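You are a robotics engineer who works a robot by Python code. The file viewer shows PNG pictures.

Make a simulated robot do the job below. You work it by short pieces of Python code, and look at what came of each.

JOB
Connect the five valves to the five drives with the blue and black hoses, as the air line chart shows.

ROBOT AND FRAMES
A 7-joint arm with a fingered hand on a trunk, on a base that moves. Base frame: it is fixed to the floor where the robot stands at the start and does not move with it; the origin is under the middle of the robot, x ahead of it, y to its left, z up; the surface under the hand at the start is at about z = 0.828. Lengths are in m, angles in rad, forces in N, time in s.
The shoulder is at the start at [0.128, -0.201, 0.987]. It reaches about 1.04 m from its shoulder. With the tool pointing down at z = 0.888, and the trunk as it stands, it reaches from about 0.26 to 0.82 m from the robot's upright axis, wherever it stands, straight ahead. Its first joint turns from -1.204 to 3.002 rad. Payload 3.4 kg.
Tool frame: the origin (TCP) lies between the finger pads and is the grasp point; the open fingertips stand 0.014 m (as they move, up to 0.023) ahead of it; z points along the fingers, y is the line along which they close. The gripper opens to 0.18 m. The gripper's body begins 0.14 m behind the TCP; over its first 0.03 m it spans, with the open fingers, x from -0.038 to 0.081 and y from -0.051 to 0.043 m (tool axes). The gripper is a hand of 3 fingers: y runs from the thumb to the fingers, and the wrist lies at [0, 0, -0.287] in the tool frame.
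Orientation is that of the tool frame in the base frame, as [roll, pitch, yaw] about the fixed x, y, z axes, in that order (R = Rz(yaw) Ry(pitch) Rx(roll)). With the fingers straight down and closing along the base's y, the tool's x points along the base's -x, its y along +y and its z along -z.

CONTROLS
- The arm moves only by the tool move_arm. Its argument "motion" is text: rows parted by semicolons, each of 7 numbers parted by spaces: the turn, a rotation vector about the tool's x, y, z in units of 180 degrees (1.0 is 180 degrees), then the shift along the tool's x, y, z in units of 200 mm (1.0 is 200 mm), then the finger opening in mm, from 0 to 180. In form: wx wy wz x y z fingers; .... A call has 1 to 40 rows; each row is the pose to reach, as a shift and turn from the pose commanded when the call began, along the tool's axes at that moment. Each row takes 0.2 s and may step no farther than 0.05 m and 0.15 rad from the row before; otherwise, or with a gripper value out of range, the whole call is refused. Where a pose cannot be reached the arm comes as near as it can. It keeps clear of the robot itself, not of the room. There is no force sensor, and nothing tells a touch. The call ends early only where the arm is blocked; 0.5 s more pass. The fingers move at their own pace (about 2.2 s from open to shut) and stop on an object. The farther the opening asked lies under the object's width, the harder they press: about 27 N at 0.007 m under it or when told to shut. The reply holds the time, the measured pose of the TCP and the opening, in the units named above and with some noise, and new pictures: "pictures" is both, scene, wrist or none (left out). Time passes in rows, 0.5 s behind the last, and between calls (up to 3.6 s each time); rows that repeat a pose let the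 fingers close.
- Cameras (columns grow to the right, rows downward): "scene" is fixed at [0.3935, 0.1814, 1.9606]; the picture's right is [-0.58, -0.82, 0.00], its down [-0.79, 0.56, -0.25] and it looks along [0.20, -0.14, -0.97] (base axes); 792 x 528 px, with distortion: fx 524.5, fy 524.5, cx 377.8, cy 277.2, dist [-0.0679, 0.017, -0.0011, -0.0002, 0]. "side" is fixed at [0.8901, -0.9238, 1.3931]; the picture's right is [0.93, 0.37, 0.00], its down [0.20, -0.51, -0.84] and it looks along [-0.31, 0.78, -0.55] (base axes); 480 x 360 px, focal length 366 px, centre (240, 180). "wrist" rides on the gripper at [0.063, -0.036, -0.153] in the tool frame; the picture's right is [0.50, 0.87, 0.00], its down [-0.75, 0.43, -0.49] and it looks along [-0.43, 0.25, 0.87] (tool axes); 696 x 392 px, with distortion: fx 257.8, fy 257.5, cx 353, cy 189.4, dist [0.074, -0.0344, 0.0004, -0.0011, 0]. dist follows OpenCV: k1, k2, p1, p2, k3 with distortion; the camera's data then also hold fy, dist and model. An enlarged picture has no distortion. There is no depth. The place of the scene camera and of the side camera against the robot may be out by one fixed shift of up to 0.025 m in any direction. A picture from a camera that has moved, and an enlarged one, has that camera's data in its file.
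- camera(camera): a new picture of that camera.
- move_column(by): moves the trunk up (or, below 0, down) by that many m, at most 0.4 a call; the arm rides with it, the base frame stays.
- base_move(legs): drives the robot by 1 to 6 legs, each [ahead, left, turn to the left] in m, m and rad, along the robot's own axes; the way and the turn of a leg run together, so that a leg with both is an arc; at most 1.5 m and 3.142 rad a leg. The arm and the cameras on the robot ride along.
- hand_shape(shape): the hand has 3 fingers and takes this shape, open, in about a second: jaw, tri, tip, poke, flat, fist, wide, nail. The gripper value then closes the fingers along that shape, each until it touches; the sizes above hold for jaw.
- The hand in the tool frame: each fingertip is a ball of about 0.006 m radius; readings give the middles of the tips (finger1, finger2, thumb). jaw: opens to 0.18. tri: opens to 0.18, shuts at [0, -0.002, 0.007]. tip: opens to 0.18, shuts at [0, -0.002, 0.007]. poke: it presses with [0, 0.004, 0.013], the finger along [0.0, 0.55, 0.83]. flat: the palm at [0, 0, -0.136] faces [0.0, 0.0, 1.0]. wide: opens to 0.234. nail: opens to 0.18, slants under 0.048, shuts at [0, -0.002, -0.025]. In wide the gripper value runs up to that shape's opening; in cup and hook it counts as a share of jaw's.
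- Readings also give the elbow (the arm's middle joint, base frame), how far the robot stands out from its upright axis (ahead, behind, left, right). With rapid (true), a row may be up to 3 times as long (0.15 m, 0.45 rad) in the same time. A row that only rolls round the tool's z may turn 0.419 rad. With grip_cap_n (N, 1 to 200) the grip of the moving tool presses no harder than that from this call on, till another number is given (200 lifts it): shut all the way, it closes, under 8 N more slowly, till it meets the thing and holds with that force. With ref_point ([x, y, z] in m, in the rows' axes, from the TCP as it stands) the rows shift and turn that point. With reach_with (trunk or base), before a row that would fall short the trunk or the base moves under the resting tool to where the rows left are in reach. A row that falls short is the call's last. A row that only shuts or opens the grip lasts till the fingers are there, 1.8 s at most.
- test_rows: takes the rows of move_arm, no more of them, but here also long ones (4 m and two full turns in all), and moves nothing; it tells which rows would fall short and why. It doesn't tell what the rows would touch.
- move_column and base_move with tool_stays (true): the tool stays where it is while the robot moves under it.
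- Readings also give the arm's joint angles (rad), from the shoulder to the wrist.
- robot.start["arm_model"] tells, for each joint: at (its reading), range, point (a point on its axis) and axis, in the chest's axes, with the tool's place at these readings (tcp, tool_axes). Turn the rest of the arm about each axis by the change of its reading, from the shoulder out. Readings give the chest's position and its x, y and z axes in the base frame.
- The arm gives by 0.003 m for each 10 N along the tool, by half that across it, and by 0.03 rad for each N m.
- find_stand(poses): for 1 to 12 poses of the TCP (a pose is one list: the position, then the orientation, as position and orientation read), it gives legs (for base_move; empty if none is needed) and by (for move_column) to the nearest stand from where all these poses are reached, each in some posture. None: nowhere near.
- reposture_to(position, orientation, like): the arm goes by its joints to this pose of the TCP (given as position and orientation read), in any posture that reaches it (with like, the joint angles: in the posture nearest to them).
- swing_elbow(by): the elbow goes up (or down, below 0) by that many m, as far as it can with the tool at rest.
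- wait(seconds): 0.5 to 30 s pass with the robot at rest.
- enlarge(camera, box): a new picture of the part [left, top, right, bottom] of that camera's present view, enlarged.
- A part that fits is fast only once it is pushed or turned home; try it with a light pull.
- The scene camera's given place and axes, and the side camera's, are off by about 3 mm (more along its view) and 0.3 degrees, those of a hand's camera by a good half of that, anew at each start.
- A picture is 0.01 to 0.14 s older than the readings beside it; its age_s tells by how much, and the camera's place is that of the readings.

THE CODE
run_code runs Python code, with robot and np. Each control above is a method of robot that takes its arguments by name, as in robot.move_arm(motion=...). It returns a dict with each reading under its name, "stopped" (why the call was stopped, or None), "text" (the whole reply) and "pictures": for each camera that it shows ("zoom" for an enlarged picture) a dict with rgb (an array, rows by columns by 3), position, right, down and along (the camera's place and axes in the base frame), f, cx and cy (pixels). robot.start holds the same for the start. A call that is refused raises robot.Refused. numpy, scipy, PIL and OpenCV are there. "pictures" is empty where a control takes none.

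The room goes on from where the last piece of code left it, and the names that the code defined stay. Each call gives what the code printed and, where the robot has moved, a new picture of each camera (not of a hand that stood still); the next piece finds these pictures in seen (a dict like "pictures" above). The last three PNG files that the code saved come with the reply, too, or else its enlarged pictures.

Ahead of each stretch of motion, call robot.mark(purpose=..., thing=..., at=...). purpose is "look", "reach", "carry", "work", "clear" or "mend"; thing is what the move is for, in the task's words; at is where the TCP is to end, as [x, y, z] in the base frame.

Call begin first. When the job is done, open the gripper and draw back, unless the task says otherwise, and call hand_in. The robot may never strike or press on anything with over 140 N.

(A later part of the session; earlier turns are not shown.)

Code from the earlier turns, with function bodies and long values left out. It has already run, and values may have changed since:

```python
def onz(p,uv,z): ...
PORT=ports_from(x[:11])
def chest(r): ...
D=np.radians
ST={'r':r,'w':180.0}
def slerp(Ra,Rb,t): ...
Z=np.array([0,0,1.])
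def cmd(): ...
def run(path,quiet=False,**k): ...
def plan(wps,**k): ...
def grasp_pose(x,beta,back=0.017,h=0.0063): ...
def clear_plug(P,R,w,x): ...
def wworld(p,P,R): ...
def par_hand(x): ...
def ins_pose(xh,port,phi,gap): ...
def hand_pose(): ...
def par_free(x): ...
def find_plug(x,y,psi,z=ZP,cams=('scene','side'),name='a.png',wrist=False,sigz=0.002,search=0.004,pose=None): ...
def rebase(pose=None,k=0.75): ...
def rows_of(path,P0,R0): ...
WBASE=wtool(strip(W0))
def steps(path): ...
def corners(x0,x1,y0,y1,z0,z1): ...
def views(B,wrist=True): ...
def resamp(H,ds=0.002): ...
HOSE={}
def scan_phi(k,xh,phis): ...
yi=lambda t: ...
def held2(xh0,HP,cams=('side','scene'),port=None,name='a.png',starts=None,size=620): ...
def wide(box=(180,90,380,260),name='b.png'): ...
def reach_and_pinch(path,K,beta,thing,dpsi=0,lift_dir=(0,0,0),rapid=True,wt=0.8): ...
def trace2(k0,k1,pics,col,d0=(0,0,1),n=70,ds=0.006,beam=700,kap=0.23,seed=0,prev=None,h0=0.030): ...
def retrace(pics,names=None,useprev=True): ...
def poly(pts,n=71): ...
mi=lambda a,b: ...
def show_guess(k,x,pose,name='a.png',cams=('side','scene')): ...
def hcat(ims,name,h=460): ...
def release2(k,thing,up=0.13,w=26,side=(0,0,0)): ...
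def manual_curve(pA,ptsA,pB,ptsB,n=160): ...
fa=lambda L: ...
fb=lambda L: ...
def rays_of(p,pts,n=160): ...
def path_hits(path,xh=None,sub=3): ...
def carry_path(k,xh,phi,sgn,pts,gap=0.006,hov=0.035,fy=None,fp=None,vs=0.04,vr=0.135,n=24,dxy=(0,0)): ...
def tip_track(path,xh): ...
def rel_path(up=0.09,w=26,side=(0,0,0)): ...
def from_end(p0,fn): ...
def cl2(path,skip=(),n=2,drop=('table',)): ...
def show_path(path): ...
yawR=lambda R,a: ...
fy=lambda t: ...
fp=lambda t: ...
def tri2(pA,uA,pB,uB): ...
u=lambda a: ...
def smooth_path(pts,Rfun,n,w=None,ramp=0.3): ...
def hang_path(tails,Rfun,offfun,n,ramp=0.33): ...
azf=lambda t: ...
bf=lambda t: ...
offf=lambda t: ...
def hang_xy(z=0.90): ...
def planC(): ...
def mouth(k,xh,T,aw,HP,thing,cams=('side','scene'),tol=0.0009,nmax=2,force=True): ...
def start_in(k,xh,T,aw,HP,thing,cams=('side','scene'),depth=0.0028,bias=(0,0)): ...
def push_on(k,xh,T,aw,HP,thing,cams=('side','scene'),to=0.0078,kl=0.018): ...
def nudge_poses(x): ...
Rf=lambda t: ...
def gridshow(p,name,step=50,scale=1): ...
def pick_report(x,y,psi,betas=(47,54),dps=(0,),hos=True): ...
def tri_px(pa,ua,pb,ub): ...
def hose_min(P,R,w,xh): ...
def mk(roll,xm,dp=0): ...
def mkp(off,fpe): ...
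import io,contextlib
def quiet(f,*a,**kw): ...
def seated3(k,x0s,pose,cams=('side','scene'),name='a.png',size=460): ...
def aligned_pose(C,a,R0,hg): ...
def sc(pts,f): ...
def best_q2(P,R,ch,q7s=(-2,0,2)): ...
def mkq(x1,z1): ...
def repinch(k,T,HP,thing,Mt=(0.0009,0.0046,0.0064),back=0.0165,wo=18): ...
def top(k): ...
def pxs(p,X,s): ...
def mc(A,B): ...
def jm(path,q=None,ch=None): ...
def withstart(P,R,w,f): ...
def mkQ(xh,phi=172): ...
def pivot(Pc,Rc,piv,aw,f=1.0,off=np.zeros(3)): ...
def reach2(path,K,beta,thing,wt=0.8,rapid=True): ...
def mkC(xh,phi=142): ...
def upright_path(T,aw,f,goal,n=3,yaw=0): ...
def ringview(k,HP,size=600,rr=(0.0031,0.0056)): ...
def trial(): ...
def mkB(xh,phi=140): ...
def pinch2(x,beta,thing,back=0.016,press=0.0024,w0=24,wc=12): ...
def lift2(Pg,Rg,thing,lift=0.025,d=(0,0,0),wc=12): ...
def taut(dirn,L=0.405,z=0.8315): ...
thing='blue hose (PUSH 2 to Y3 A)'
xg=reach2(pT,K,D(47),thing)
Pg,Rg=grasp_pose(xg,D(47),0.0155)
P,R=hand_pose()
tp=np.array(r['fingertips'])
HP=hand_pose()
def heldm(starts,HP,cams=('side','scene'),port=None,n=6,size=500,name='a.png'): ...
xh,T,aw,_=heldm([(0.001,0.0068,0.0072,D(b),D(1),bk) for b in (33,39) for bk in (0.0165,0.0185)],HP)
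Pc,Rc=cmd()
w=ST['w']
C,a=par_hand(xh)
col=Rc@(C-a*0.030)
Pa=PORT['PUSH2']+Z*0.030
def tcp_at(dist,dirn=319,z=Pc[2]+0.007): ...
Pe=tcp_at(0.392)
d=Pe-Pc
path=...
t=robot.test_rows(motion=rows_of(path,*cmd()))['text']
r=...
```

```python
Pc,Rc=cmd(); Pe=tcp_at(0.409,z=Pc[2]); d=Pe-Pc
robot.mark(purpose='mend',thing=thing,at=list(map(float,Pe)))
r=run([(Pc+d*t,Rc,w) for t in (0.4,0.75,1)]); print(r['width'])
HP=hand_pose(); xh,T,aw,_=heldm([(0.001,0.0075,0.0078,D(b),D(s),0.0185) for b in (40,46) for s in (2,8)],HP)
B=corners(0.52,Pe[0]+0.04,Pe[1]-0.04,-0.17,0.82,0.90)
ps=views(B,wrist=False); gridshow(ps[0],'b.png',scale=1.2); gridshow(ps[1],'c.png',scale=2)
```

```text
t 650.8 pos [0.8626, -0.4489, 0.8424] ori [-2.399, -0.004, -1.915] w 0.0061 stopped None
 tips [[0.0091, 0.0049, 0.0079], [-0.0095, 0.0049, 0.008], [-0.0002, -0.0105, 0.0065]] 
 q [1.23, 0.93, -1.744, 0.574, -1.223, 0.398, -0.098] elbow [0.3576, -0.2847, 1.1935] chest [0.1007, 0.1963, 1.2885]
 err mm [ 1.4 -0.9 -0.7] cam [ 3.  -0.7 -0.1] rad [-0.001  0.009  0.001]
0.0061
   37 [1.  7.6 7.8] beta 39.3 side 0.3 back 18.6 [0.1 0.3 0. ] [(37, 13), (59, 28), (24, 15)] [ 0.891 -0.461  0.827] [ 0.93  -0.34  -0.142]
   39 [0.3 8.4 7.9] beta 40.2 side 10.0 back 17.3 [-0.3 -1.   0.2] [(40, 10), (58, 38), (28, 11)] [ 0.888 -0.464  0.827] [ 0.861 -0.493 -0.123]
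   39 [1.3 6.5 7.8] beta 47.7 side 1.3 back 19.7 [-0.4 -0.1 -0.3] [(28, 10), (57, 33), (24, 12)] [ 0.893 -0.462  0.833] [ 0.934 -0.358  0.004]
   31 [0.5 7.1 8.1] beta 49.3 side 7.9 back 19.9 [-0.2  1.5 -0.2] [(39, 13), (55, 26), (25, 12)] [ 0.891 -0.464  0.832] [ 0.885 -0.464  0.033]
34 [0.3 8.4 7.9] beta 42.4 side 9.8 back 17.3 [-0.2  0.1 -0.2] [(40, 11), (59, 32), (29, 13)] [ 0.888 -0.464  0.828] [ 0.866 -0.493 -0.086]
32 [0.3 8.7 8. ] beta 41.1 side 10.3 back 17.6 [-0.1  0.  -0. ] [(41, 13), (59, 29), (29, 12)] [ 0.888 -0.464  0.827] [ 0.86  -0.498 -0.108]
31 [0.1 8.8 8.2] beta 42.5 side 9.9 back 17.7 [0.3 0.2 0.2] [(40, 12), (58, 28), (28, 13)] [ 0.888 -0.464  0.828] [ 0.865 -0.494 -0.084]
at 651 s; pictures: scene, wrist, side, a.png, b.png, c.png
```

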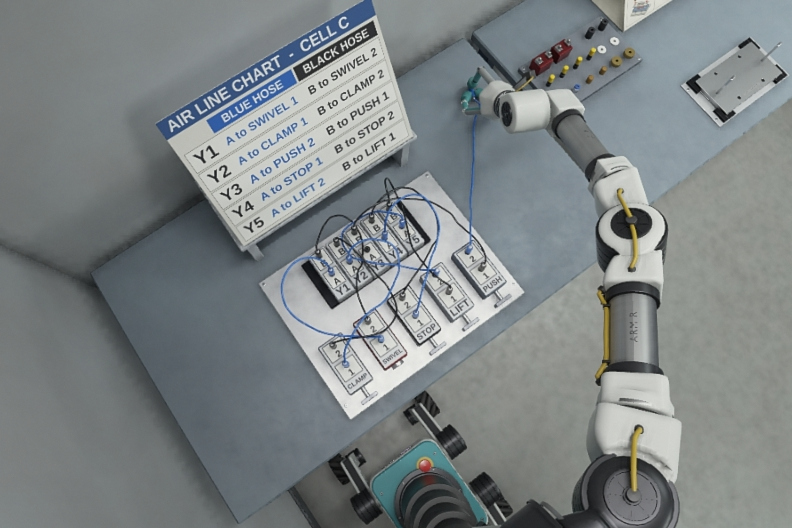

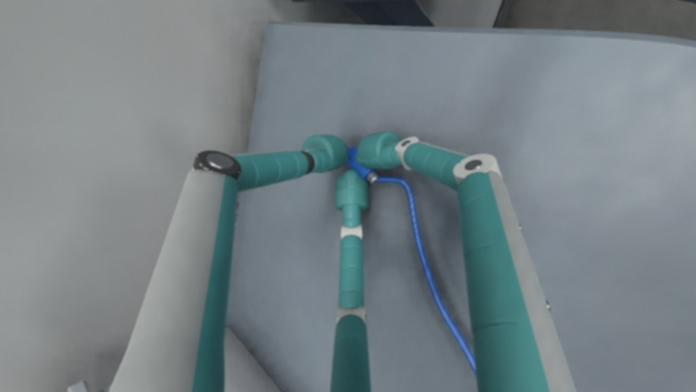

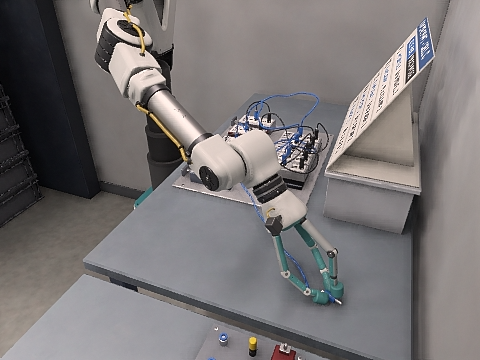

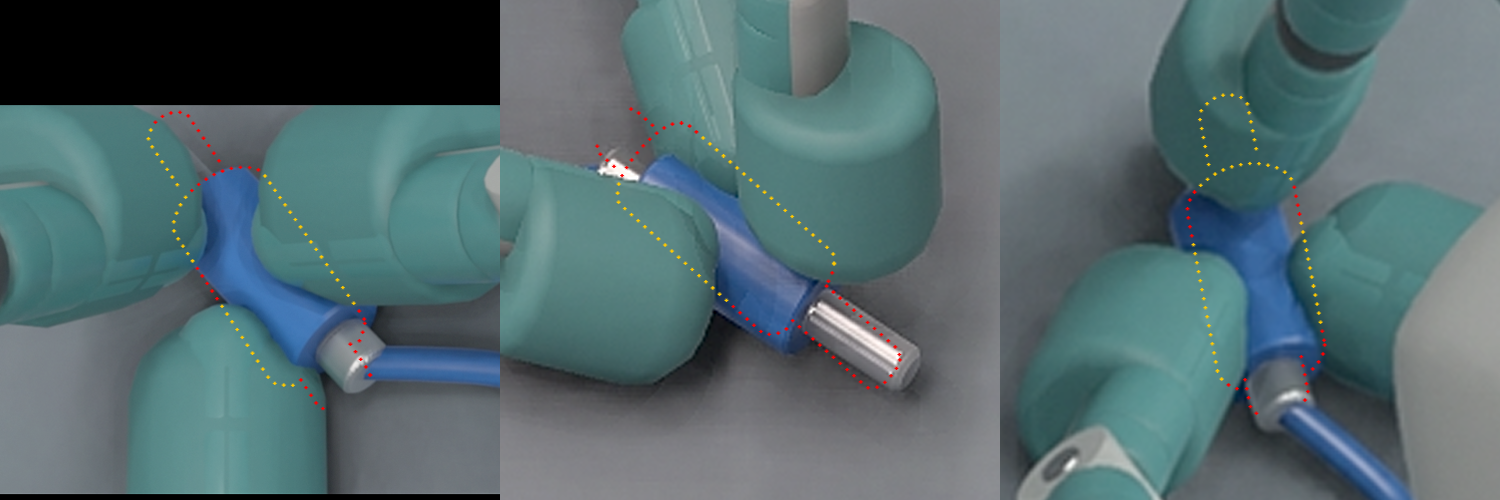

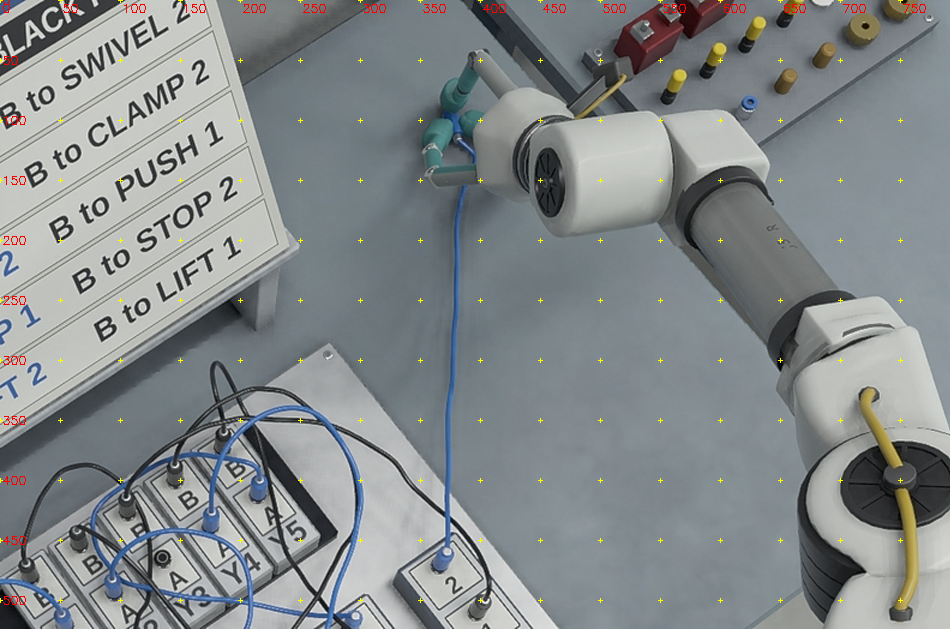

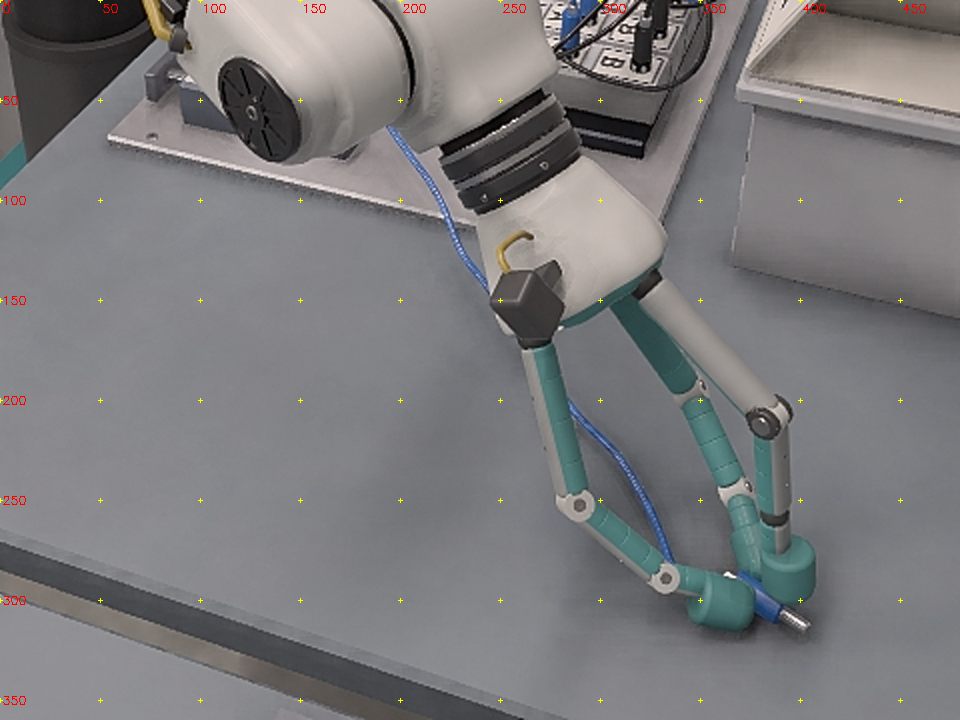

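```python
Pc,Rc=cmd(); b=-Rc[:,2]*np.array([1,1,0]); b/=np.linalg.norm(b)
robot.mark(purpose='mend',thing=thing,at=list(map(float,Pc-Z*0.002)))
r=run([(Pc-Z*0.0035+b*0.002,Rc,w),(Pc-Z*0.003+b*0.002,Rc,17),(Pc-Z*0.0005+b*0.002,Rc,24)],grip_cap_n=5)
HP=hand_pose()
K=find_plug(0.866,-0.451,D(340),cams=('scene','side'),wrist=True,sigz=1e-4,search=0.003,pose=HP)
```

```text
t 652.5 pos [0.8584, -0.448, 0.8414] ori [-2.399, -0.004, -1.916] w 0.0244 stopped None
 tips [[0.0164, 0.0102, 0.0076], [-0.018, 0.0085, 0.0069], [-0.0002, -0.018, 0.0066]] 
 q [1.234, 0.939, -1.754, 0.593, -1.237, 0.391, -0.075] elbow [0.357, -0.2896, 1.1975] chest [0.1008, 0.1963, 1.2885]
 err mm [-0.9 -0.7 -1.2] cam [ 2.1 -0.2 -1.4] rad [-0.001  0.009 -0.   ]
plug [ 0.867 -0.448  0.827] psi 341.0 pitch 0.1 [(82, 19), (87, 31), (78, 12)]
at 653 s; pictures: scene, wrist, side, a.png
```

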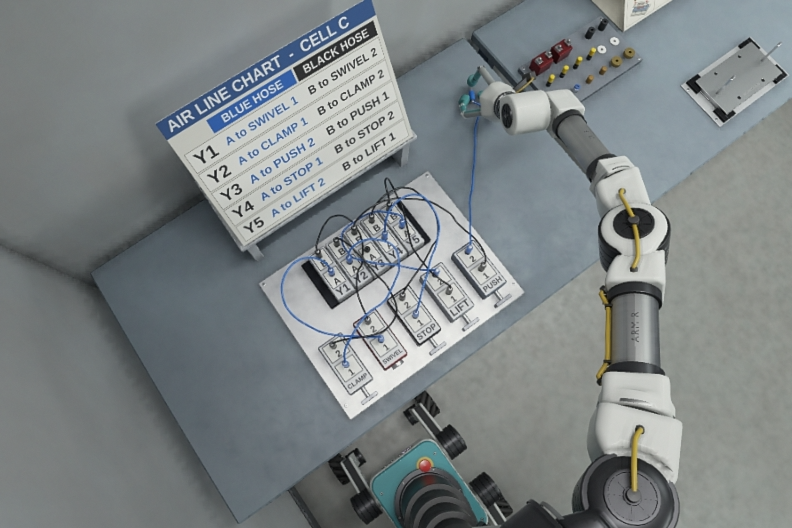

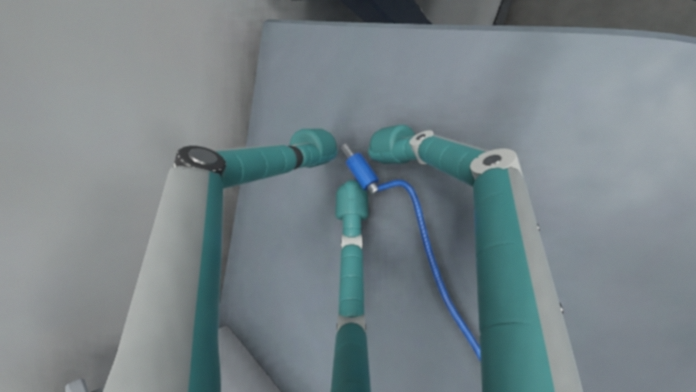

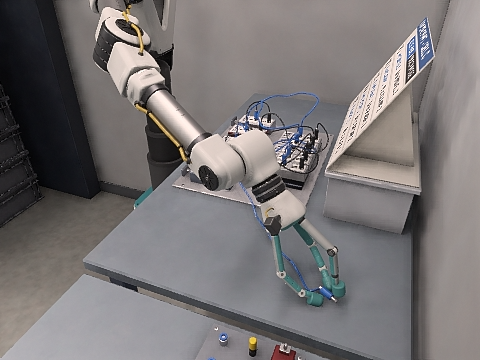

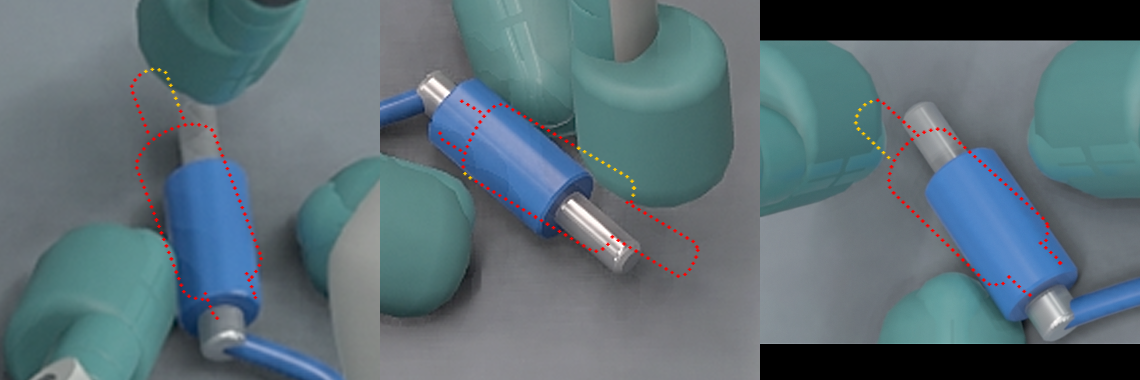

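```python
K=find_plug(0.860,-0.448,D(329),cams=('scene','side'),wrist=True,sigz=1e-4,search=0.002,pose=HP)
Ck,ak=par_free(K); sk=np.cross(Z,ak)
pw=dict(wworld(WBASE,*HP)); 
UV=[(378,189),(388,185),(398,183),(407,186),(413,195),(418,212),(424,240),(434,270)]
for zz in (0.8225,0.826):
    pts=[onz(pw,np.array(u_,float),zz)[0] for u_ in UV]
    print(zz,[ (round(float((q-Ck)@ak*1000)),round(float((q-Ck)@sk*1000))) for q in pts])
Pg,Rg=grasp_pose([K[0],K[1],K[3]],D(47),0.015); print((Pg-HP[0])*1000,best_q2(Pg,Rg,chest(ST['r'])))
```

```text
plug [ 0.86  -0.446  0.826] psi 328.5 pitch -0.0 [(84, 54), (96, 72), (91, 65)]
0.8225 [(-28, -1), (-31, -8), (-34, -15), (-40, -19), (-47, -18), (-57, -14), (-73, -7), (-91, 0)]
0.826 [(-29, -2), (-32, -10), (-35, -17), (-41, -20), (-47, -20), (-58, -16), (-73, -8), (-90, -2)]
[-1.095  2.737 -4.745] (np.float64(0.5529099257556197), array([ 1.183,  0.879, -1.482,  0.59 , -1.871,  0.525,  0.484]))
at 653 s; pictures: a.png
```

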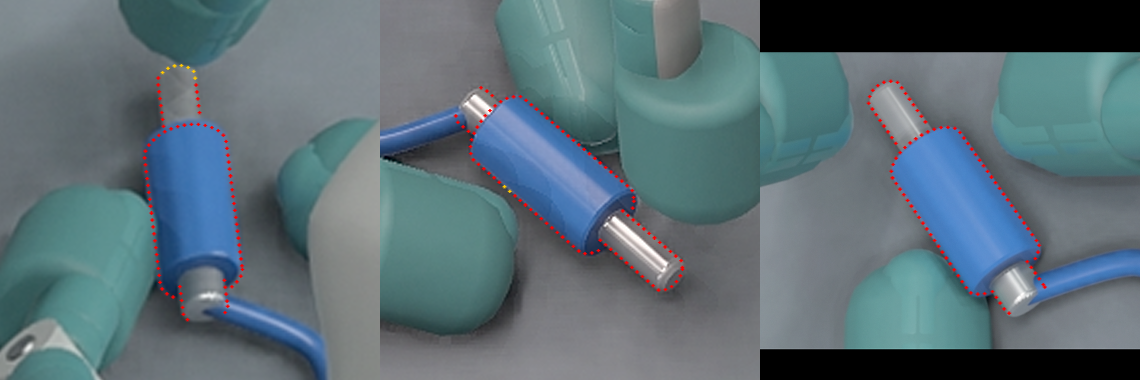

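```python
rebase(HP,k=0.9); Pc,Rc=cmd()
Pg,Rg=grasp_pose([K[0],K[1],K[3]],D(47),0.0155)
robot.mark(purpose='reach',thing=thing,at=list(map(float,Pg)))
Pm=Pg+Z*0.0035
path=[((Pc+Pm)/2+Z*0.0005,slerp(Rc,Rg,0.5),24),(Pm,Rg,24)]
print(steps(path)); print([round(clear_plug(P,R,w_,[K[0],K[1],K[3]])*1000,1) for P,R,w_ in path])
run(path)
P,R=hand_pose(); print('near-table error mm',np.round(1000*(P-cmd()[0]),1)); 
K2=find_plug(K[0],K[1],K[3],cams=('scene','side'),wrist=True,sigz=1e-4,search=0,pose=(P,R),name='c.png'); print((K2-K)[:2]*1000,np.degrees(K2[3]-K[3]))
if np.hypot(*(K2-K)[:2])<0.0015:
    rebase((P,R),k=0.9)
    r=run([(Pg-Z*0.0005,Rg,24),(Pg-Z*0.003,Rg,24),(Pg-Z*0.0034,Rg,9),(Pg-Z*0.0034,Rg,9)],grip_cap_n=5); tp=np.array(r['fingertips']); print(r['width'],tp*1000)
    HP=hand_pose(); xh,T,aw,_=heldm([(0.001,0.005,0.0064,D(47),0,0.0155),(0.001,0.0062,0.007,D(45),0,0.0155)],HP)
```

```text
[[0.002 0.103 0.068]
 [0.002 0.103 0.068]]
[2.4, 3.3]
t 653.5 pos [0.8576, -0.4448, 0.8409] ori [-2.392, 0.001, -2.119] w 0.0239 stopped None
 tips [[0.0166, 0.0101, 0.0069], [-0.0164, 0.0091, 0.0068], [-0.0002, -0.018, 0.0066]] 
 q [1.396, 0.887, -2.026, 0.653, -1.583, 0.414, 0.59] elbow [0.378, -0.2722, 1.2244] chest [0.101, 0.1966, 1.2885]
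 err mm [-0.1  0.   1.3] cam [1.4 0.9 0.6] rad [0.001 0.    0.002]
near-table error mm [0.6 0.7 0.9]
plug [ 0.86  -0.446  0.826] psi 327.7 pitch -0.1 [(82, 25), (81, 27), (90, 52)]
[0.015 0.527] -0.7330467578952797
t 655.6 pos [0.8594, -0.4451, 0.8343] ori [-2.389, 0.001, -2.118] w 0.0128 stopped None
 tips [[0.0108, 0.0033, 0.0059], [-0.0105, 0.0025, 0.0065], [-0.0005, -0.0094, 0.0066]] 
 q [1.368, 0.873, -2.009, 0.62, -1.555, 0.401, 0.56] elbow [0.3807, -0.2732, 1.2164] chest [0.1, 0.1971, 1.2885]
 err mm [ 1.7 -0.3  1.6] cam [ 1.8 -0.4  2.2] rad [-0.    -0.002  0.003]
0.0128 [[ 10.8   3.3   5.9]
 [-10.5   2.5   6.5]
 [ -0.5  -9.4   6.6]]
   27 [0.7 5.  6.8] beta 48.1 side -1.6 back 17.1 [ 0.   0.6 -0.1] [(31, 12), (56, 27), (26, 8)] [ 0.886 -0.461  0.827] [ 0.868 -0.496  0.022]
   46 [0.8 6.1 6.8] beta 43.2 side -0.3 back 14.8 [0.1 0.4 0.3] [(37, 21), (60, 38), (34, 7)] [ 0.883 -0.46   0.824] [ 0.855 -0.514 -0.065]
47 [0.4 6.8 7.1] beta 46.1 side 1.7 back 15.3 [0.  0.3 0.4] [(35, 19), (58, 39), (31, 7)] [ 0.883 -0.461  0.824] [ 0.838 -0.545 -0.013]
45 [0.5 7.2 7.3] beta 46.9 side 2.1 back 15.4 [-0.1 -0.1  0.2] [(38, 18), (58, 39), (32, 7)] [ 0.883 -0.461  0.824] [ 0.834 -0.552  0.   ]
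41 [0.8 6.4 7. ] beta 43.6 side -0.1 back 15.1 [0.1 0.2 0.2] [(37, 20), (60, 37), (34, 5)] [ 0.883 -0.46   0.824] [ 0.854 -0.517 -0.057]
at 656 s; pictures: scene, wrist, side, c.png, a.png
```

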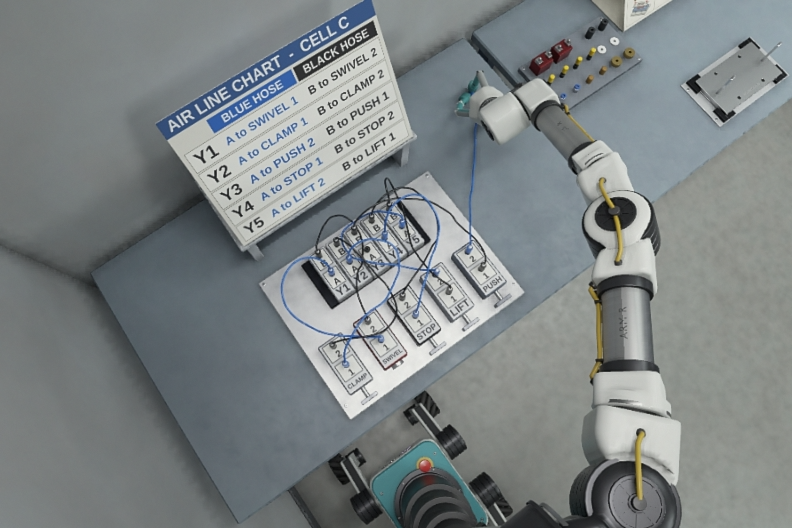

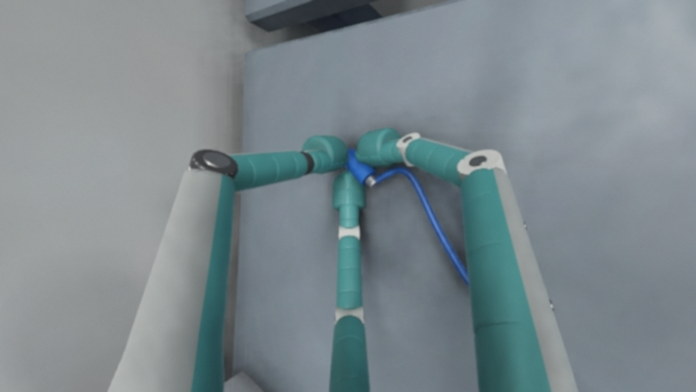

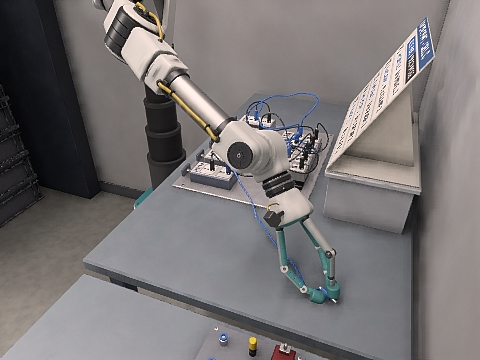

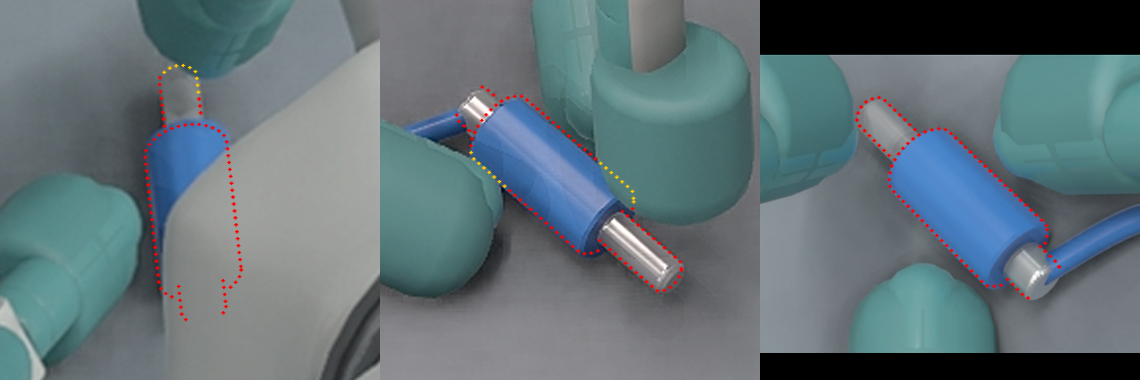

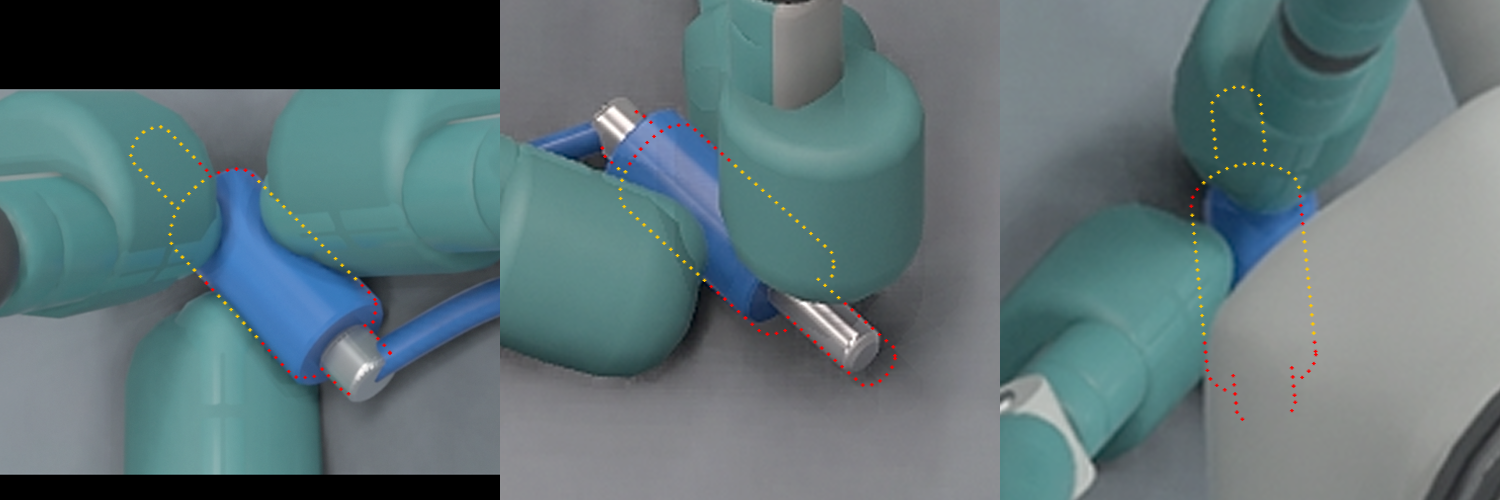

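```python
import inspect
k='Y3A'
print(thing, cmd(), hand_pose())
```

```text
blue hose (PUSH 2 to Y3 A) (array([ 0.858, -0.445,  0.833]), array([[-0.523, -0.623,  0.581],
       [-0.852,  0.382, -0.357],
       [ 0.   , -0.682, -0.731]])) (array([ 0.86 , -0.445,  0.835]), array([[-0.52 , -0.623,  0.584],
       [-0.854,  0.38 , -0.355],
       [-0.001, -0.684, -0.73 ]]))
at 656 s; pictures: none, as the robot has not moved
```

```python
Pc,Rc=cmd()[:2]
d=np.array([-0.008,0.007,0]); Pe=Pc+Z*0.032+d
robot.mark(purpose='carry',thing=thing,at=list(map(float,Pe)))
r=run([(Pc+Z*0.004,Rc,9),(Pc+Z*0.011+d*0.2,Rc,9),(Pc+Z*0.022+d*0.6,Rc,9),(Pe,Rc,9)])
HP=hand_pose()
o=heldm([[0.0007,0.006,0.0068,D(45),0,0.0145],[0.0007,0.004,0.008,D(40),0,0.013],[0.0,0.007,0.009,D(50),0,0.012]],HP,cams=('scene','side'))
print(o)
```

```text
t 657.0 pos [0.8498, -0.4379, 0.8647] ori [-2.389, 0.001, -2.125] w 0.0112 stopped None
 tips [[0.0108, 0.0033, 0.0059], [-0.0097, 0.0041, 0.0061], [-0.0001, -0.0083, 0.0064]] 
 q [1.539, 0.927, -2.169, 0.794, -1.669, 0.44, 0.754] elbow [0.3719, -0.2863, 1.2583] chest [0.1005, 0.196, 1.2857]
 err mm [ 0.1 -0.1 -0. ] cam [ 0.8  0.2 -0.4] rad [-0.    -0.002 -0.004]
   34 [1.2 5.8 6.4] beta 45.8 side 2.4 back 13.1 [-0.3 -0.9  0. ] [(33, 20), (33, 7), (56, 27)] [ 0.872 -0.454  0.856] [ 0.827 -0.562 -0.019]
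   34 [1.1 5.4 8.2] beta 36.0 side -0.7 back 12.7 [-0.3 -0.5  0.1] [(33, 20), (29, 5), (60, 29)] [ 0.873 -0.453  0.85 ] [ 0.842 -0.506 -0.188]
   14 [-0.4  7.2  8.9] beta 44.7 side 1.1 back 11.2 [-0.7 -0.6 -0.2] [(35, 10), (37, 3), (52, 26)] [ 0.872 -0.451  0.853] [ 0.839 -0.542 -0.038]
74 [1.5 5.9 6.4] beta 40.0 side 1.9 back 13.0 [-0.4 -0.4  0.5] [(39, 32), (30, 6), (60, 49)] [ 0.872 -0.454  0.853] [ 0.827 -0.55  -0.12 ]
74 [1.5 6.  6.4] beta 39.9 side 1.9 back 13.1 [-0.6 -0.2  0.5] [(43, 34), (31, 6), (58, 47)] [ 0.872 -0.453  0.853] [ 0.826 -0.551 -0.121]
72 [1.5 5.9 6.4] beta 39.8 side 1.8 back 13.0 [-0.5 -0.5  0.6] [(39, 32), (29, 6), (60, 47)] [ 0.872 -0.454  0.853] [ 0.827 -0.549 -0.123]
(array([0.002, 0.006, 0.006, 0.698, 0.032, 0.013]), array([ 0.871, -0.454,  0.853]), array([ 0.827, -0.55 , -0.12 ]), (array([ 0.85 , -0.438,  0.865]), array([[-0.526, -0.62 ,  0.582],
       [-0.85 ,  0.385, -0.359],
       [-0.001, -0.684, -0.73 ]])))
at 657 s; pictures: scene, wrist, side, a.png
```

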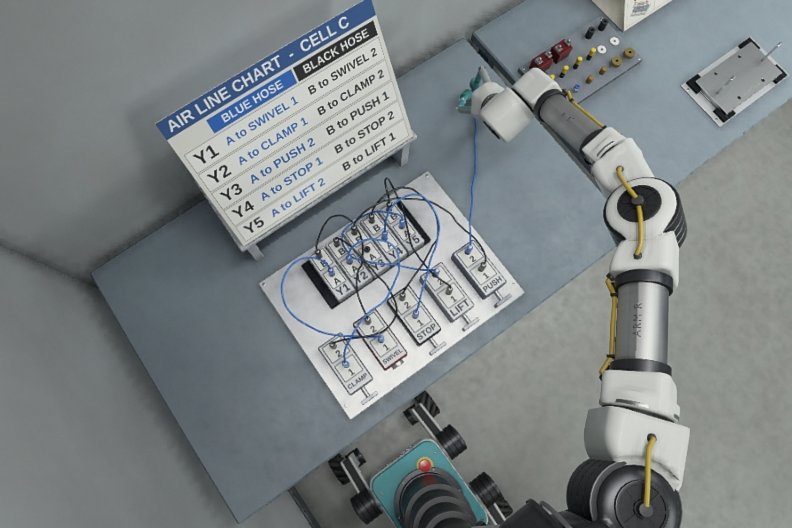

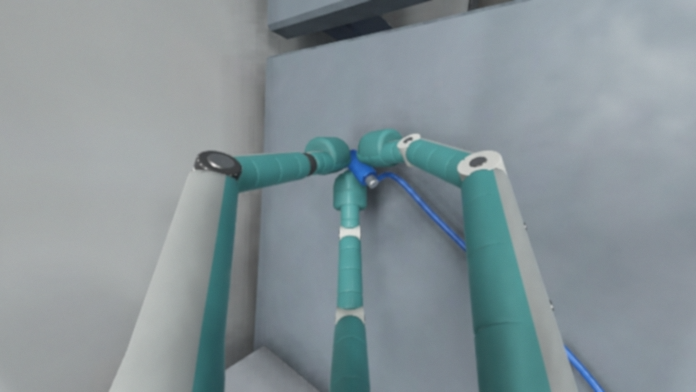

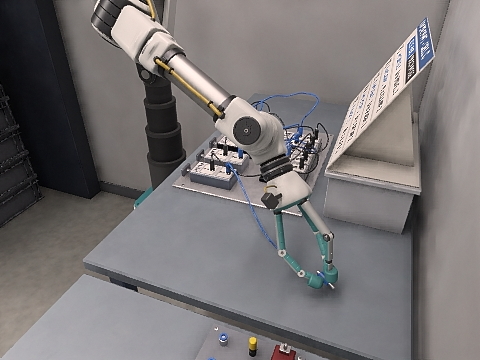

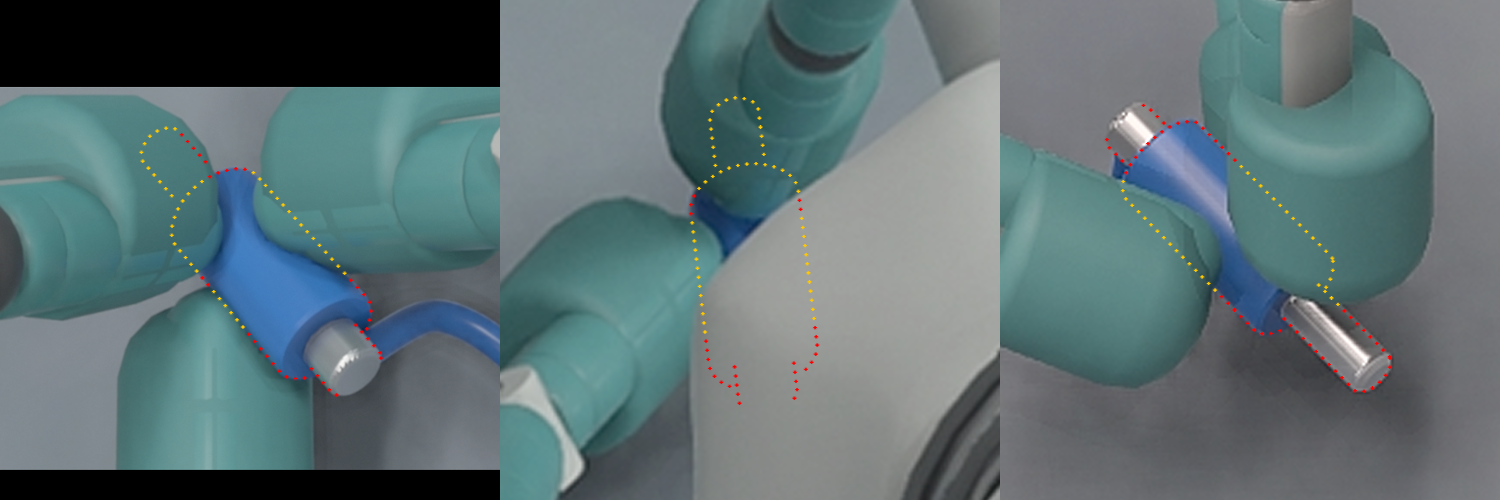

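```python
xh=o[0]
pics=views(corners(0.58,0.76,-0.09,0.09,0.87,0.98),wrist=False)
gridshow(pics[0],'a.png',scale=1.6); gridshow(pics[1],'b.png',scale=2.2)
scan_phi(k,xh,range(0,360,15))
for n_,H in HOSE.items():
    H=resamp(H,0.004); d=np.hypot(*(H[:,:2]-np.array(PORT[k][:2])).T); i=d.argmin(); print(n_,round(d[i]*1000),np.round(H[i],3),'top',round(H[:,2].max(),3))
```

```text
0 [('chart', -49), ('Y3B', -13)] slant {'k1': (3, 'plug'), 'k5': (-6, 'f2m'), 'b5': (-3, 'f2m')} hover {'k4': (-4, 'thm'), 'k5': (-4, 'f2d'), 'b5': (-6, 'f2d')} upright {'k5': (2, 'f2d')} q -1.81
15 [('chart', -46), ('Y3B', -1)] slant {'k1': (-4, 'thp'), 'k5': (-3, 'f2m'), 'b5': (-6, 'f2m')} hover {'k5': (-5, 'f2d'), 'b5': (-1, 'f2d')} upright {'k5': (-4, 'f2d'), 'q': (4, 'f1m')} q -1.69
30 [('chart', -31), ('Y2B', 3)] slant {'k1': (-5, 'thp'), 'k5': (-3, 'f2m'), 'b5': (2, 'f2m')} hover {'k1': (-5, 'thp'), 'k5': (-4, 'f2d')} upright {'k5': (-4, 'f2m'), 'q': (-6, 'f1m')} q -0.71
45 [('chart', -21), ('Y2B', -13)] slant {'k1': (-3, 'thp'), 'k5': (-7, 'f2m')} hover {'k1': (-8, 'thp'), 'k5': (-7, 'thm')} upright {'k5': (1, 'thm'), 'q': (-1, 'f1m')} q 0.04
60 [('Y1B', -8), ('chart', -5)] slant {'k1': (-8, 'thp'), 'k5': (-5, 'f2m')} hover {'k1': (-4, 'thp'), 'k5': (3, 'f2d')} upright {'k5': (-6, 'thm')} q 0.14
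75 [('Y2A', -1), ('Y1B', 6)] slant {'b1': (2, 'thd'), 'k1': (1, 'tht'), 'p': (-6, 'thp'), 'k5': (2, 'f2m')} hover {'p': (-5, 'thp'), 'b5': (2, 'thd')} upright {'k5': (-5, 'thm'), 'b5': (-3, 'thm')} q 0.22
90 [('Y2A', -12), ('Y1A', -12)] slant {'b1': (0, 'thd'), 'k1': (0, 'tht'), 'p': (-7, 'thm'), 'b5': (3, 'thm')} hover {'p': (-4, 'thm'), 'b5': (-6, 'thd')} upright {'k4': (0, 'f1m'), 'k5': (-3, 'thm'), 'b5': (-5, 'thm')} q 0.29
105 [('Y2A', -1), ('Y1A', 9)] slant {'b1': (-1, 'thd'), 'k1': (0, 'tht'), 'p': (1, 'body')} hover {} upright {'k4': (-2, 'f1m'), 'k5': (-3, 'thm'), 'b5': (-5, 'f2m')} q 0.33
120 [('Y2A', 11), ('Y3B', 16)] slant {'b1': (-2, 'thd'), 'k1': (-3, 'thd'), 'k5': (-1, 'f1m')} hover {'k1': (1, 'thm')} upright {'k4': (2, 'f1m'), 'k5': (-5, 'thd')} q 0.42
135 [('Y2A', 17), ('Y2B', 19)] slant {'b1': (-3, 'thd'), 'k1': (-7, 'thp'), 'k5': (-7, 'f1m')} hover {'k1': (-9, 'thp'), 'k5': (1, 'f1m'), 'b5': (1, 'f2m')} upright {'k5': (-5, 'thd'), 'q': (4, 'f2m')} q 0.47
150 [('Y2A', 10), ('Y4A', 16)] slant {'b1': (-2, 'thd'), 'k1': (3, 'plug'), 'k5': (-5, 'f1m'), 'b5': (-3, 'f1m')} hover {'k5': (-5, 'thm'), 'b5': (-7, 'f2m')} upright {'k5': (1, 'thm'), 'q': (-6, 'f2m')} q 0.54
165 [('Y2A', 5), ('Y4A', 9)] slant {'b1': (-1, 'thd'), 'k1': (3, 'plug'), 'k5': (-7, 'thm'), 'b5': (-6, 'f1m')} hover {'k5': (-4, 'f1d'), 'b5': (-6, 'f1d')} upright {'k5': (-2, 'f1m'), 'q': (-1, 'f2m')} q 0.4
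180 [('Y2A', 4), ('Y4A', 4)] slant {'b1': (1, 'thd'), 'k1': (3, 'plug'), 'k5': (-3, 'f1m'), 'b5': (-8, 'thp')} hover {'k5': (-5, 'f1d'), 'b5': (-5, 'thp')} upright {'k5': (-5, 'f1m')} q 0.35
195 [('Y4A', 4), ('Y2A', 8)] slant {'k1': (3, 'plug'), 'k5': (-5, 'f1m'), 'q': (3, 'f2m'), 'b5': (4, 'thp')} hover {'k5': (-3, 'f1d'), 'b5': (0, 'thp')} upright {'k5': (2, 'f1m'), 'b5': (0, 'f1m')} q 0.46
210 [('Y4A', 9), ('Y2A', 15)] slant {'k1': (3, 'plug'), 'k5': (-7, 'f1m'), 'q': (1, 'f2m')} hover {'k5': (0, 'f1d')} upright {'k4': (0, 'f2m'), 'b5': (-6, 'f1d')} q 0.37
225 [('Y4A', 16), ('Y4B', 20)] slant {'k1': (3, 'plug'), 'k5': (-2, 'f1m'), 'q': (2, 'f2m')} hover {} upright {'k4': (-2, 'f2m'), 'b5': (-6, 'thm')} q 0.12
240 [('Y4A', 10), ('Y3B', 17)] slant {'k1': (3, 'plug')} hover {} upright {'k4': (2, 'f2m'), 'k5': (2, 'f1d'), 'b5': (4, 'thm')} q 0.75
255 [('Y4A', -1), ('Y3B', 10)] slant {'k1': (3, 'plug')} hover {} upright {'k5': (-4, 'f1d')} q 1.04
270 [('Y4A', -12), ('Y5A', -12)] slant {'b1': (-6, 'thm'), 'k1': (3, 'plug'), 'b5': (4, 'f1m')} hover {'b1': (-1, 'thm'), 'q': (-3, 'thm')} upright {'k5': (-4, 'f1m'), 'q': (0, 'thm')} q 0.89
285 [('Y4A', -1), ('Y3B', 6)] slant {'k1': (3, 'plug'), 'k4': (-4, 'thp'), 'q': (-4, 'thp'), 'b5': (-6, 'f1m')} hover {'b1': (-7, 'thm'), 'k4': (-2, 'thp'), 'q': (-6, 'thp'), 'b5': (0, 'f1m')} upright {'k5': (-2, 'f2m'), 'q': (0, 'thm')} q -43.69
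300 [('Y5B', -9), ('Y4B', 5)] slant {'b1': (1, 'thm'), 'k1': (3, 'plug'), 'k2': (-6, 'thp'), 'k3': (-6, 'thp'), 'b5': (-1, 'f1m')} hover {'b1': (-5, 'thm'), 'k2': (0, 'thp'), 'k3': (-8, 'thp'), 'k4': (2, 'thp'), 'b5': (-7, 'f1m')} upright {'k5': (-5, 'f2m')} q 0.46
315 [('Y4B', -11), ('chart', 7)] slant {'b1': (-7, 'thm'), 'k1': (3, 'plug'), 'k3': (-4, 'thm')} hover {'b1': (3, 'thm'), 'k3': (-4, 'thm'), 'b5': (0, 'f1m')} upright {'k5': (2, 'f2m'), 'b5': (0, 'f2m')} q 0.26
330 [('chart', -22), ('Y4B', 2)] slant {'b1': (-2, 'thm'), 'k1': (3, 'plug'), 'k5': (2, 'f2m'), 'q': (3, 'f1m')} hover {'k5': (4, 'f2m')} upright {'b5': (-6, 'f2d')} q -0.13
345 [('chart', -41), ('Y3B', -1)] slant {'k1': (3, 'plug'), 'k5': (-5, 'f2m'), 'q': (0, 'f1m')} hover {'k4': (-1, 'thm'), 'k5': (-1, 'f2d'), 'b5': (2, 'f2d')} upright {'b5': (-5, 'f1m')} q -1.48
b1 32 [0.653 0.021 0.887] top 0.927
k1 9 [0.679 0.004 0.876] top 0.937
k2 92 [ 0.637 -0.087  0.882] top 0.939
k3 71 [ 0.722 -0.053  0.912] top 0.943
p 92 [0.675 0.089 0.913] top 0.977
k4 49 [ 0.722 -0.008  0.915] top 0.95
k5 29 [0.669 0.026 0.93 ] top 0.948
q 46 [ 0.673 -0.049  0.919] top 0.973
b5 3 [ 0.671 -0.001  0.947] top 0.955
at 657 s; pictures: a.png, b.png
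```

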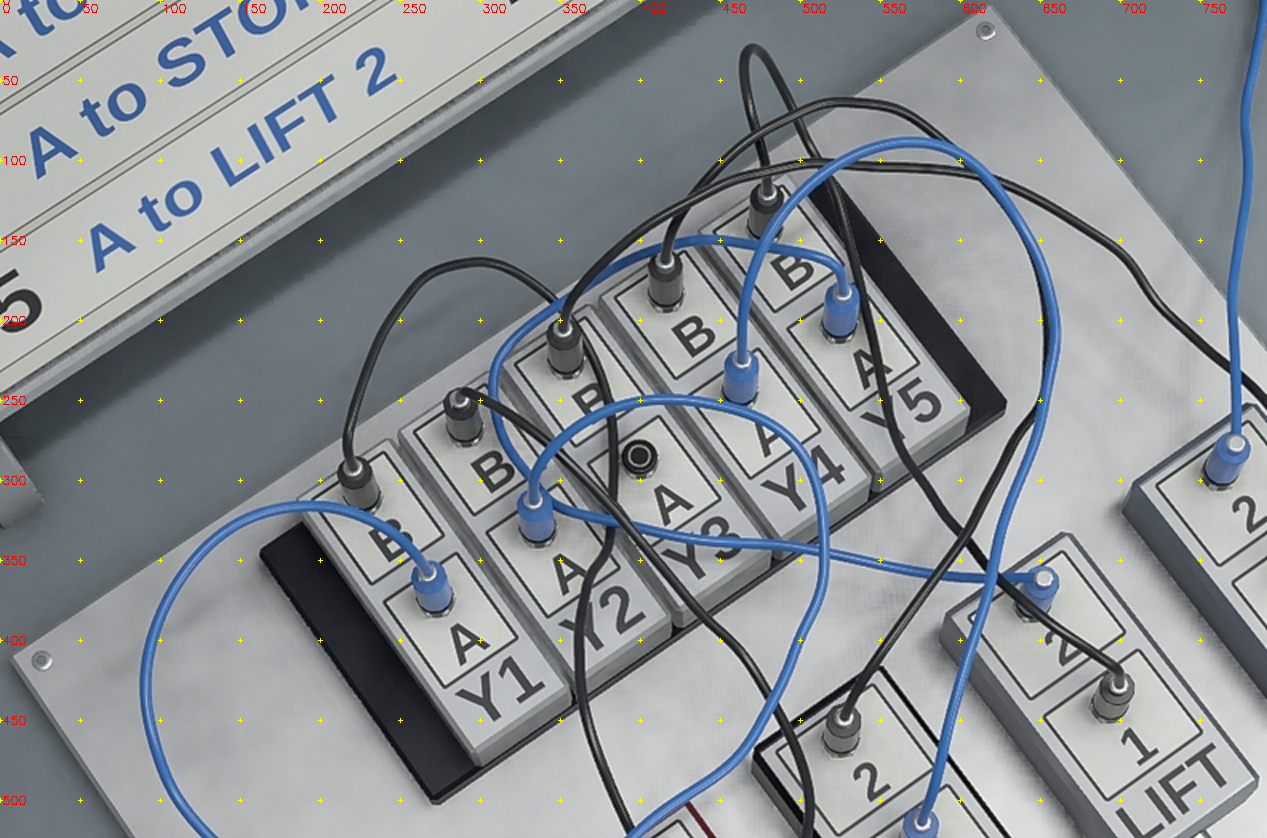

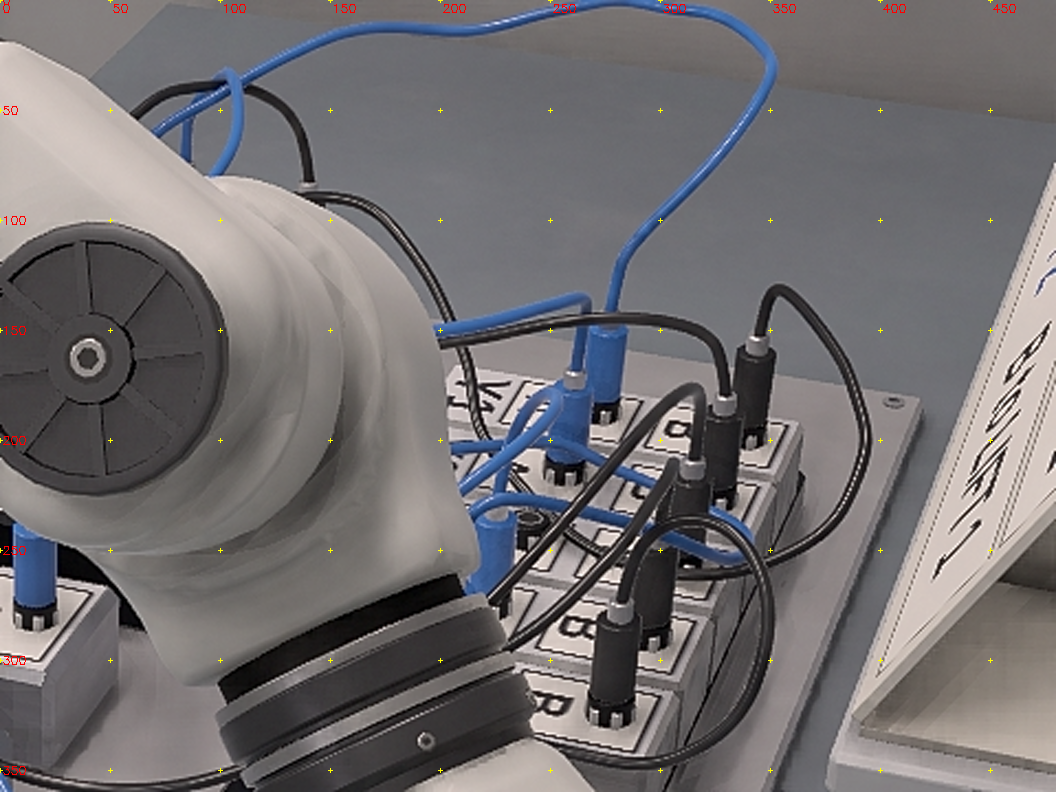

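```python
phi=D(138)
pts=[(0.805,-0.39,0.99),(0.75,-0.275,1.13),(0.685,-0.125,1.17),(0.648,-0.022,1.10)]
Pi,Ri=ins_pose(xh,PORT[k],phi,0.006); print(np.round(Pi,4))
path,Pi_,Ri=carry_path(k,xh,phi,+1,pts,gap=0.075,hov=0.035,dxy=(0.643-Pi[0],0.003-Pi[1]),n=28,fy=lambda t:np.clip((t-0.06)/0.9,0,1),fp=lambda t:np.clip((t-0.08)/0.9,0,1))
show_path(path); path_hits(path,xh); print(cl2(path,n=4)); S=jm(path)
print(robot.test_rows(motion=rows_of(path[:40],*cmd()))['text'])
top=np.array(PORT['PUSH2'])+Z*0.033; print('chord',np.round([np.linalg.norm(p[0]-top) for p in path],2))
```

```text
[0.666 0.002 0.912]
turn 168 steps [[0.019 0.009 0.006]
 [0.031 0.052 0.036]
 [0.03  0.116 0.082]
 [0.025 0.127 0.09 ]
 [0.026 0.135 0.092]
 [0.025 0.128 0.084]
 [0.026 0.128 0.08 ]
 [0.028 0.135 0.08 ]
 [0.027 0.128 0.072]
 [0.028 0.135 0.072]
 [0.025 0.128 0.065]
 [0.024 0.128 0.063]
 [0.024 0.135 0.064]
 [0.024 0.128 0.059]
 [0.027 0.135 0.061]
 [0.026 0.128 0.058]
 [0.026 0.128 0.059]
 [0.027 0.135 0.063]
 [0.024 0.128 0.062]
 [0.025 0.135 0.068]
 [0.026 0.128 0.068]
 [0.027 0.128 0.071]
 [0.028 0.135 0.079]
 [0.025 0.128 0.079]
 [0.024 0.135 0.087]
 [0.025 0.124 0.085]
 [0.031 0.087 0.065]
 [0.034 0.026 0.023]
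 [0.018 0.002 0.002]]
0 [ 0.844 -0.433  0.882] az 329 tilt 43 9.0
1 [ 0.834 -0.424  0.911] az 332 tilt 42 9.0
2 [ 0.824 -0.414  0.938] az 338 tilt 40 9.0
3 [ 0.816 -0.405  0.96 ] az 345 tilt 37 9.0
4 [ 0.808 -0.394  0.982] az 352 tilt 33 9.0
5 [ 0.801 -0.383  1.003] az 358 tilt 30 9.0
6 [ 0.793 -0.37   1.024] az 5 tilt 27 9.0
7 [ 0.786 -0.356  1.047] az 12 tilt 24 9.0
8 [ 0.779 -0.341  1.068] az 18 tilt 20 9.0
9 [ 0.771 -0.324  1.089] az 25 tilt 17 9.0
10 [ 0.764 -0.307  1.106] az 32 tilt 14 9.0
11 [ 0.756 -0.289  1.12 ] az 38 tilt 10 9.0
12 [ 0.748 -0.27   1.132] az 45 tilt 7 9.0
13 [ 0.739 -0.25   1.141] az 52 tilt 4 9.0
14 [ 0.728 -0.227  1.149] az 59 tilt 1 9.0
15 [ 0.718 -0.203  1.157] az 65 tilt 3 9.0
16 [ 0.708 -0.18   1.163] az 72 tilt 6 9.0
17 [ 0.697 -0.155  1.167] az 79 tilt 9 9.0
18 [ 0.688 -0.133  1.169] az 85 tilt 13 9.0
19 [ 0.679 -0.109  1.166] az 92 tilt 16 9.0
20 [ 0.67  -0.087  1.157] az 99 tilt 19 9.0
21 [ 0.662 -0.064  1.143] az 105 tilt 23 9.0
22 [ 0.655 -0.044  1.126] az 112 tilt 26 9.0
23 [ 0.65  -0.028  1.107] az 118 tilt 29 9.0
24 [ 0.647 -0.016  1.086] az 125 tilt 33 9.0
25 [ 0.645 -0.007  1.063] az 132 tilt 36 9.0
26 [ 0.644 -0.     1.033] az 136 tilt 39 9.0
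27 [0.643 0.003 0.998] az 136 tilt 40 9.0
28 [0.643 0.003 0.981] az 136 tilt 40 9
hose hits: []
[('Y2A', 66), ('Y4A', 74), ('Y3B', 84), ('Y3A', 88)]
min margins [0.9  0.94 0.49 0.58 0.84 0.19 1.88] err 0.0 max dq 0.24
every row is in reach
fingertips at the last pose, as now bent (base frame): [[0.656, 0.006, 0.976], [0.642, -0.009, 0.977], [0.642, 0.004, 0.969]]
chord [0.39 0.38 0.37 0.36 0.35 0.34 0.34 0.33 0.33 0.33 0.32 0.32 0.32 0.31 0.31 0.31 0.31 0.31 0.3  0.3  0.3  0.29 0.28 0.27 0.27 0.25 0.24 0.23 0.22]
at 657 s; pictures: scene, wrist, side
```

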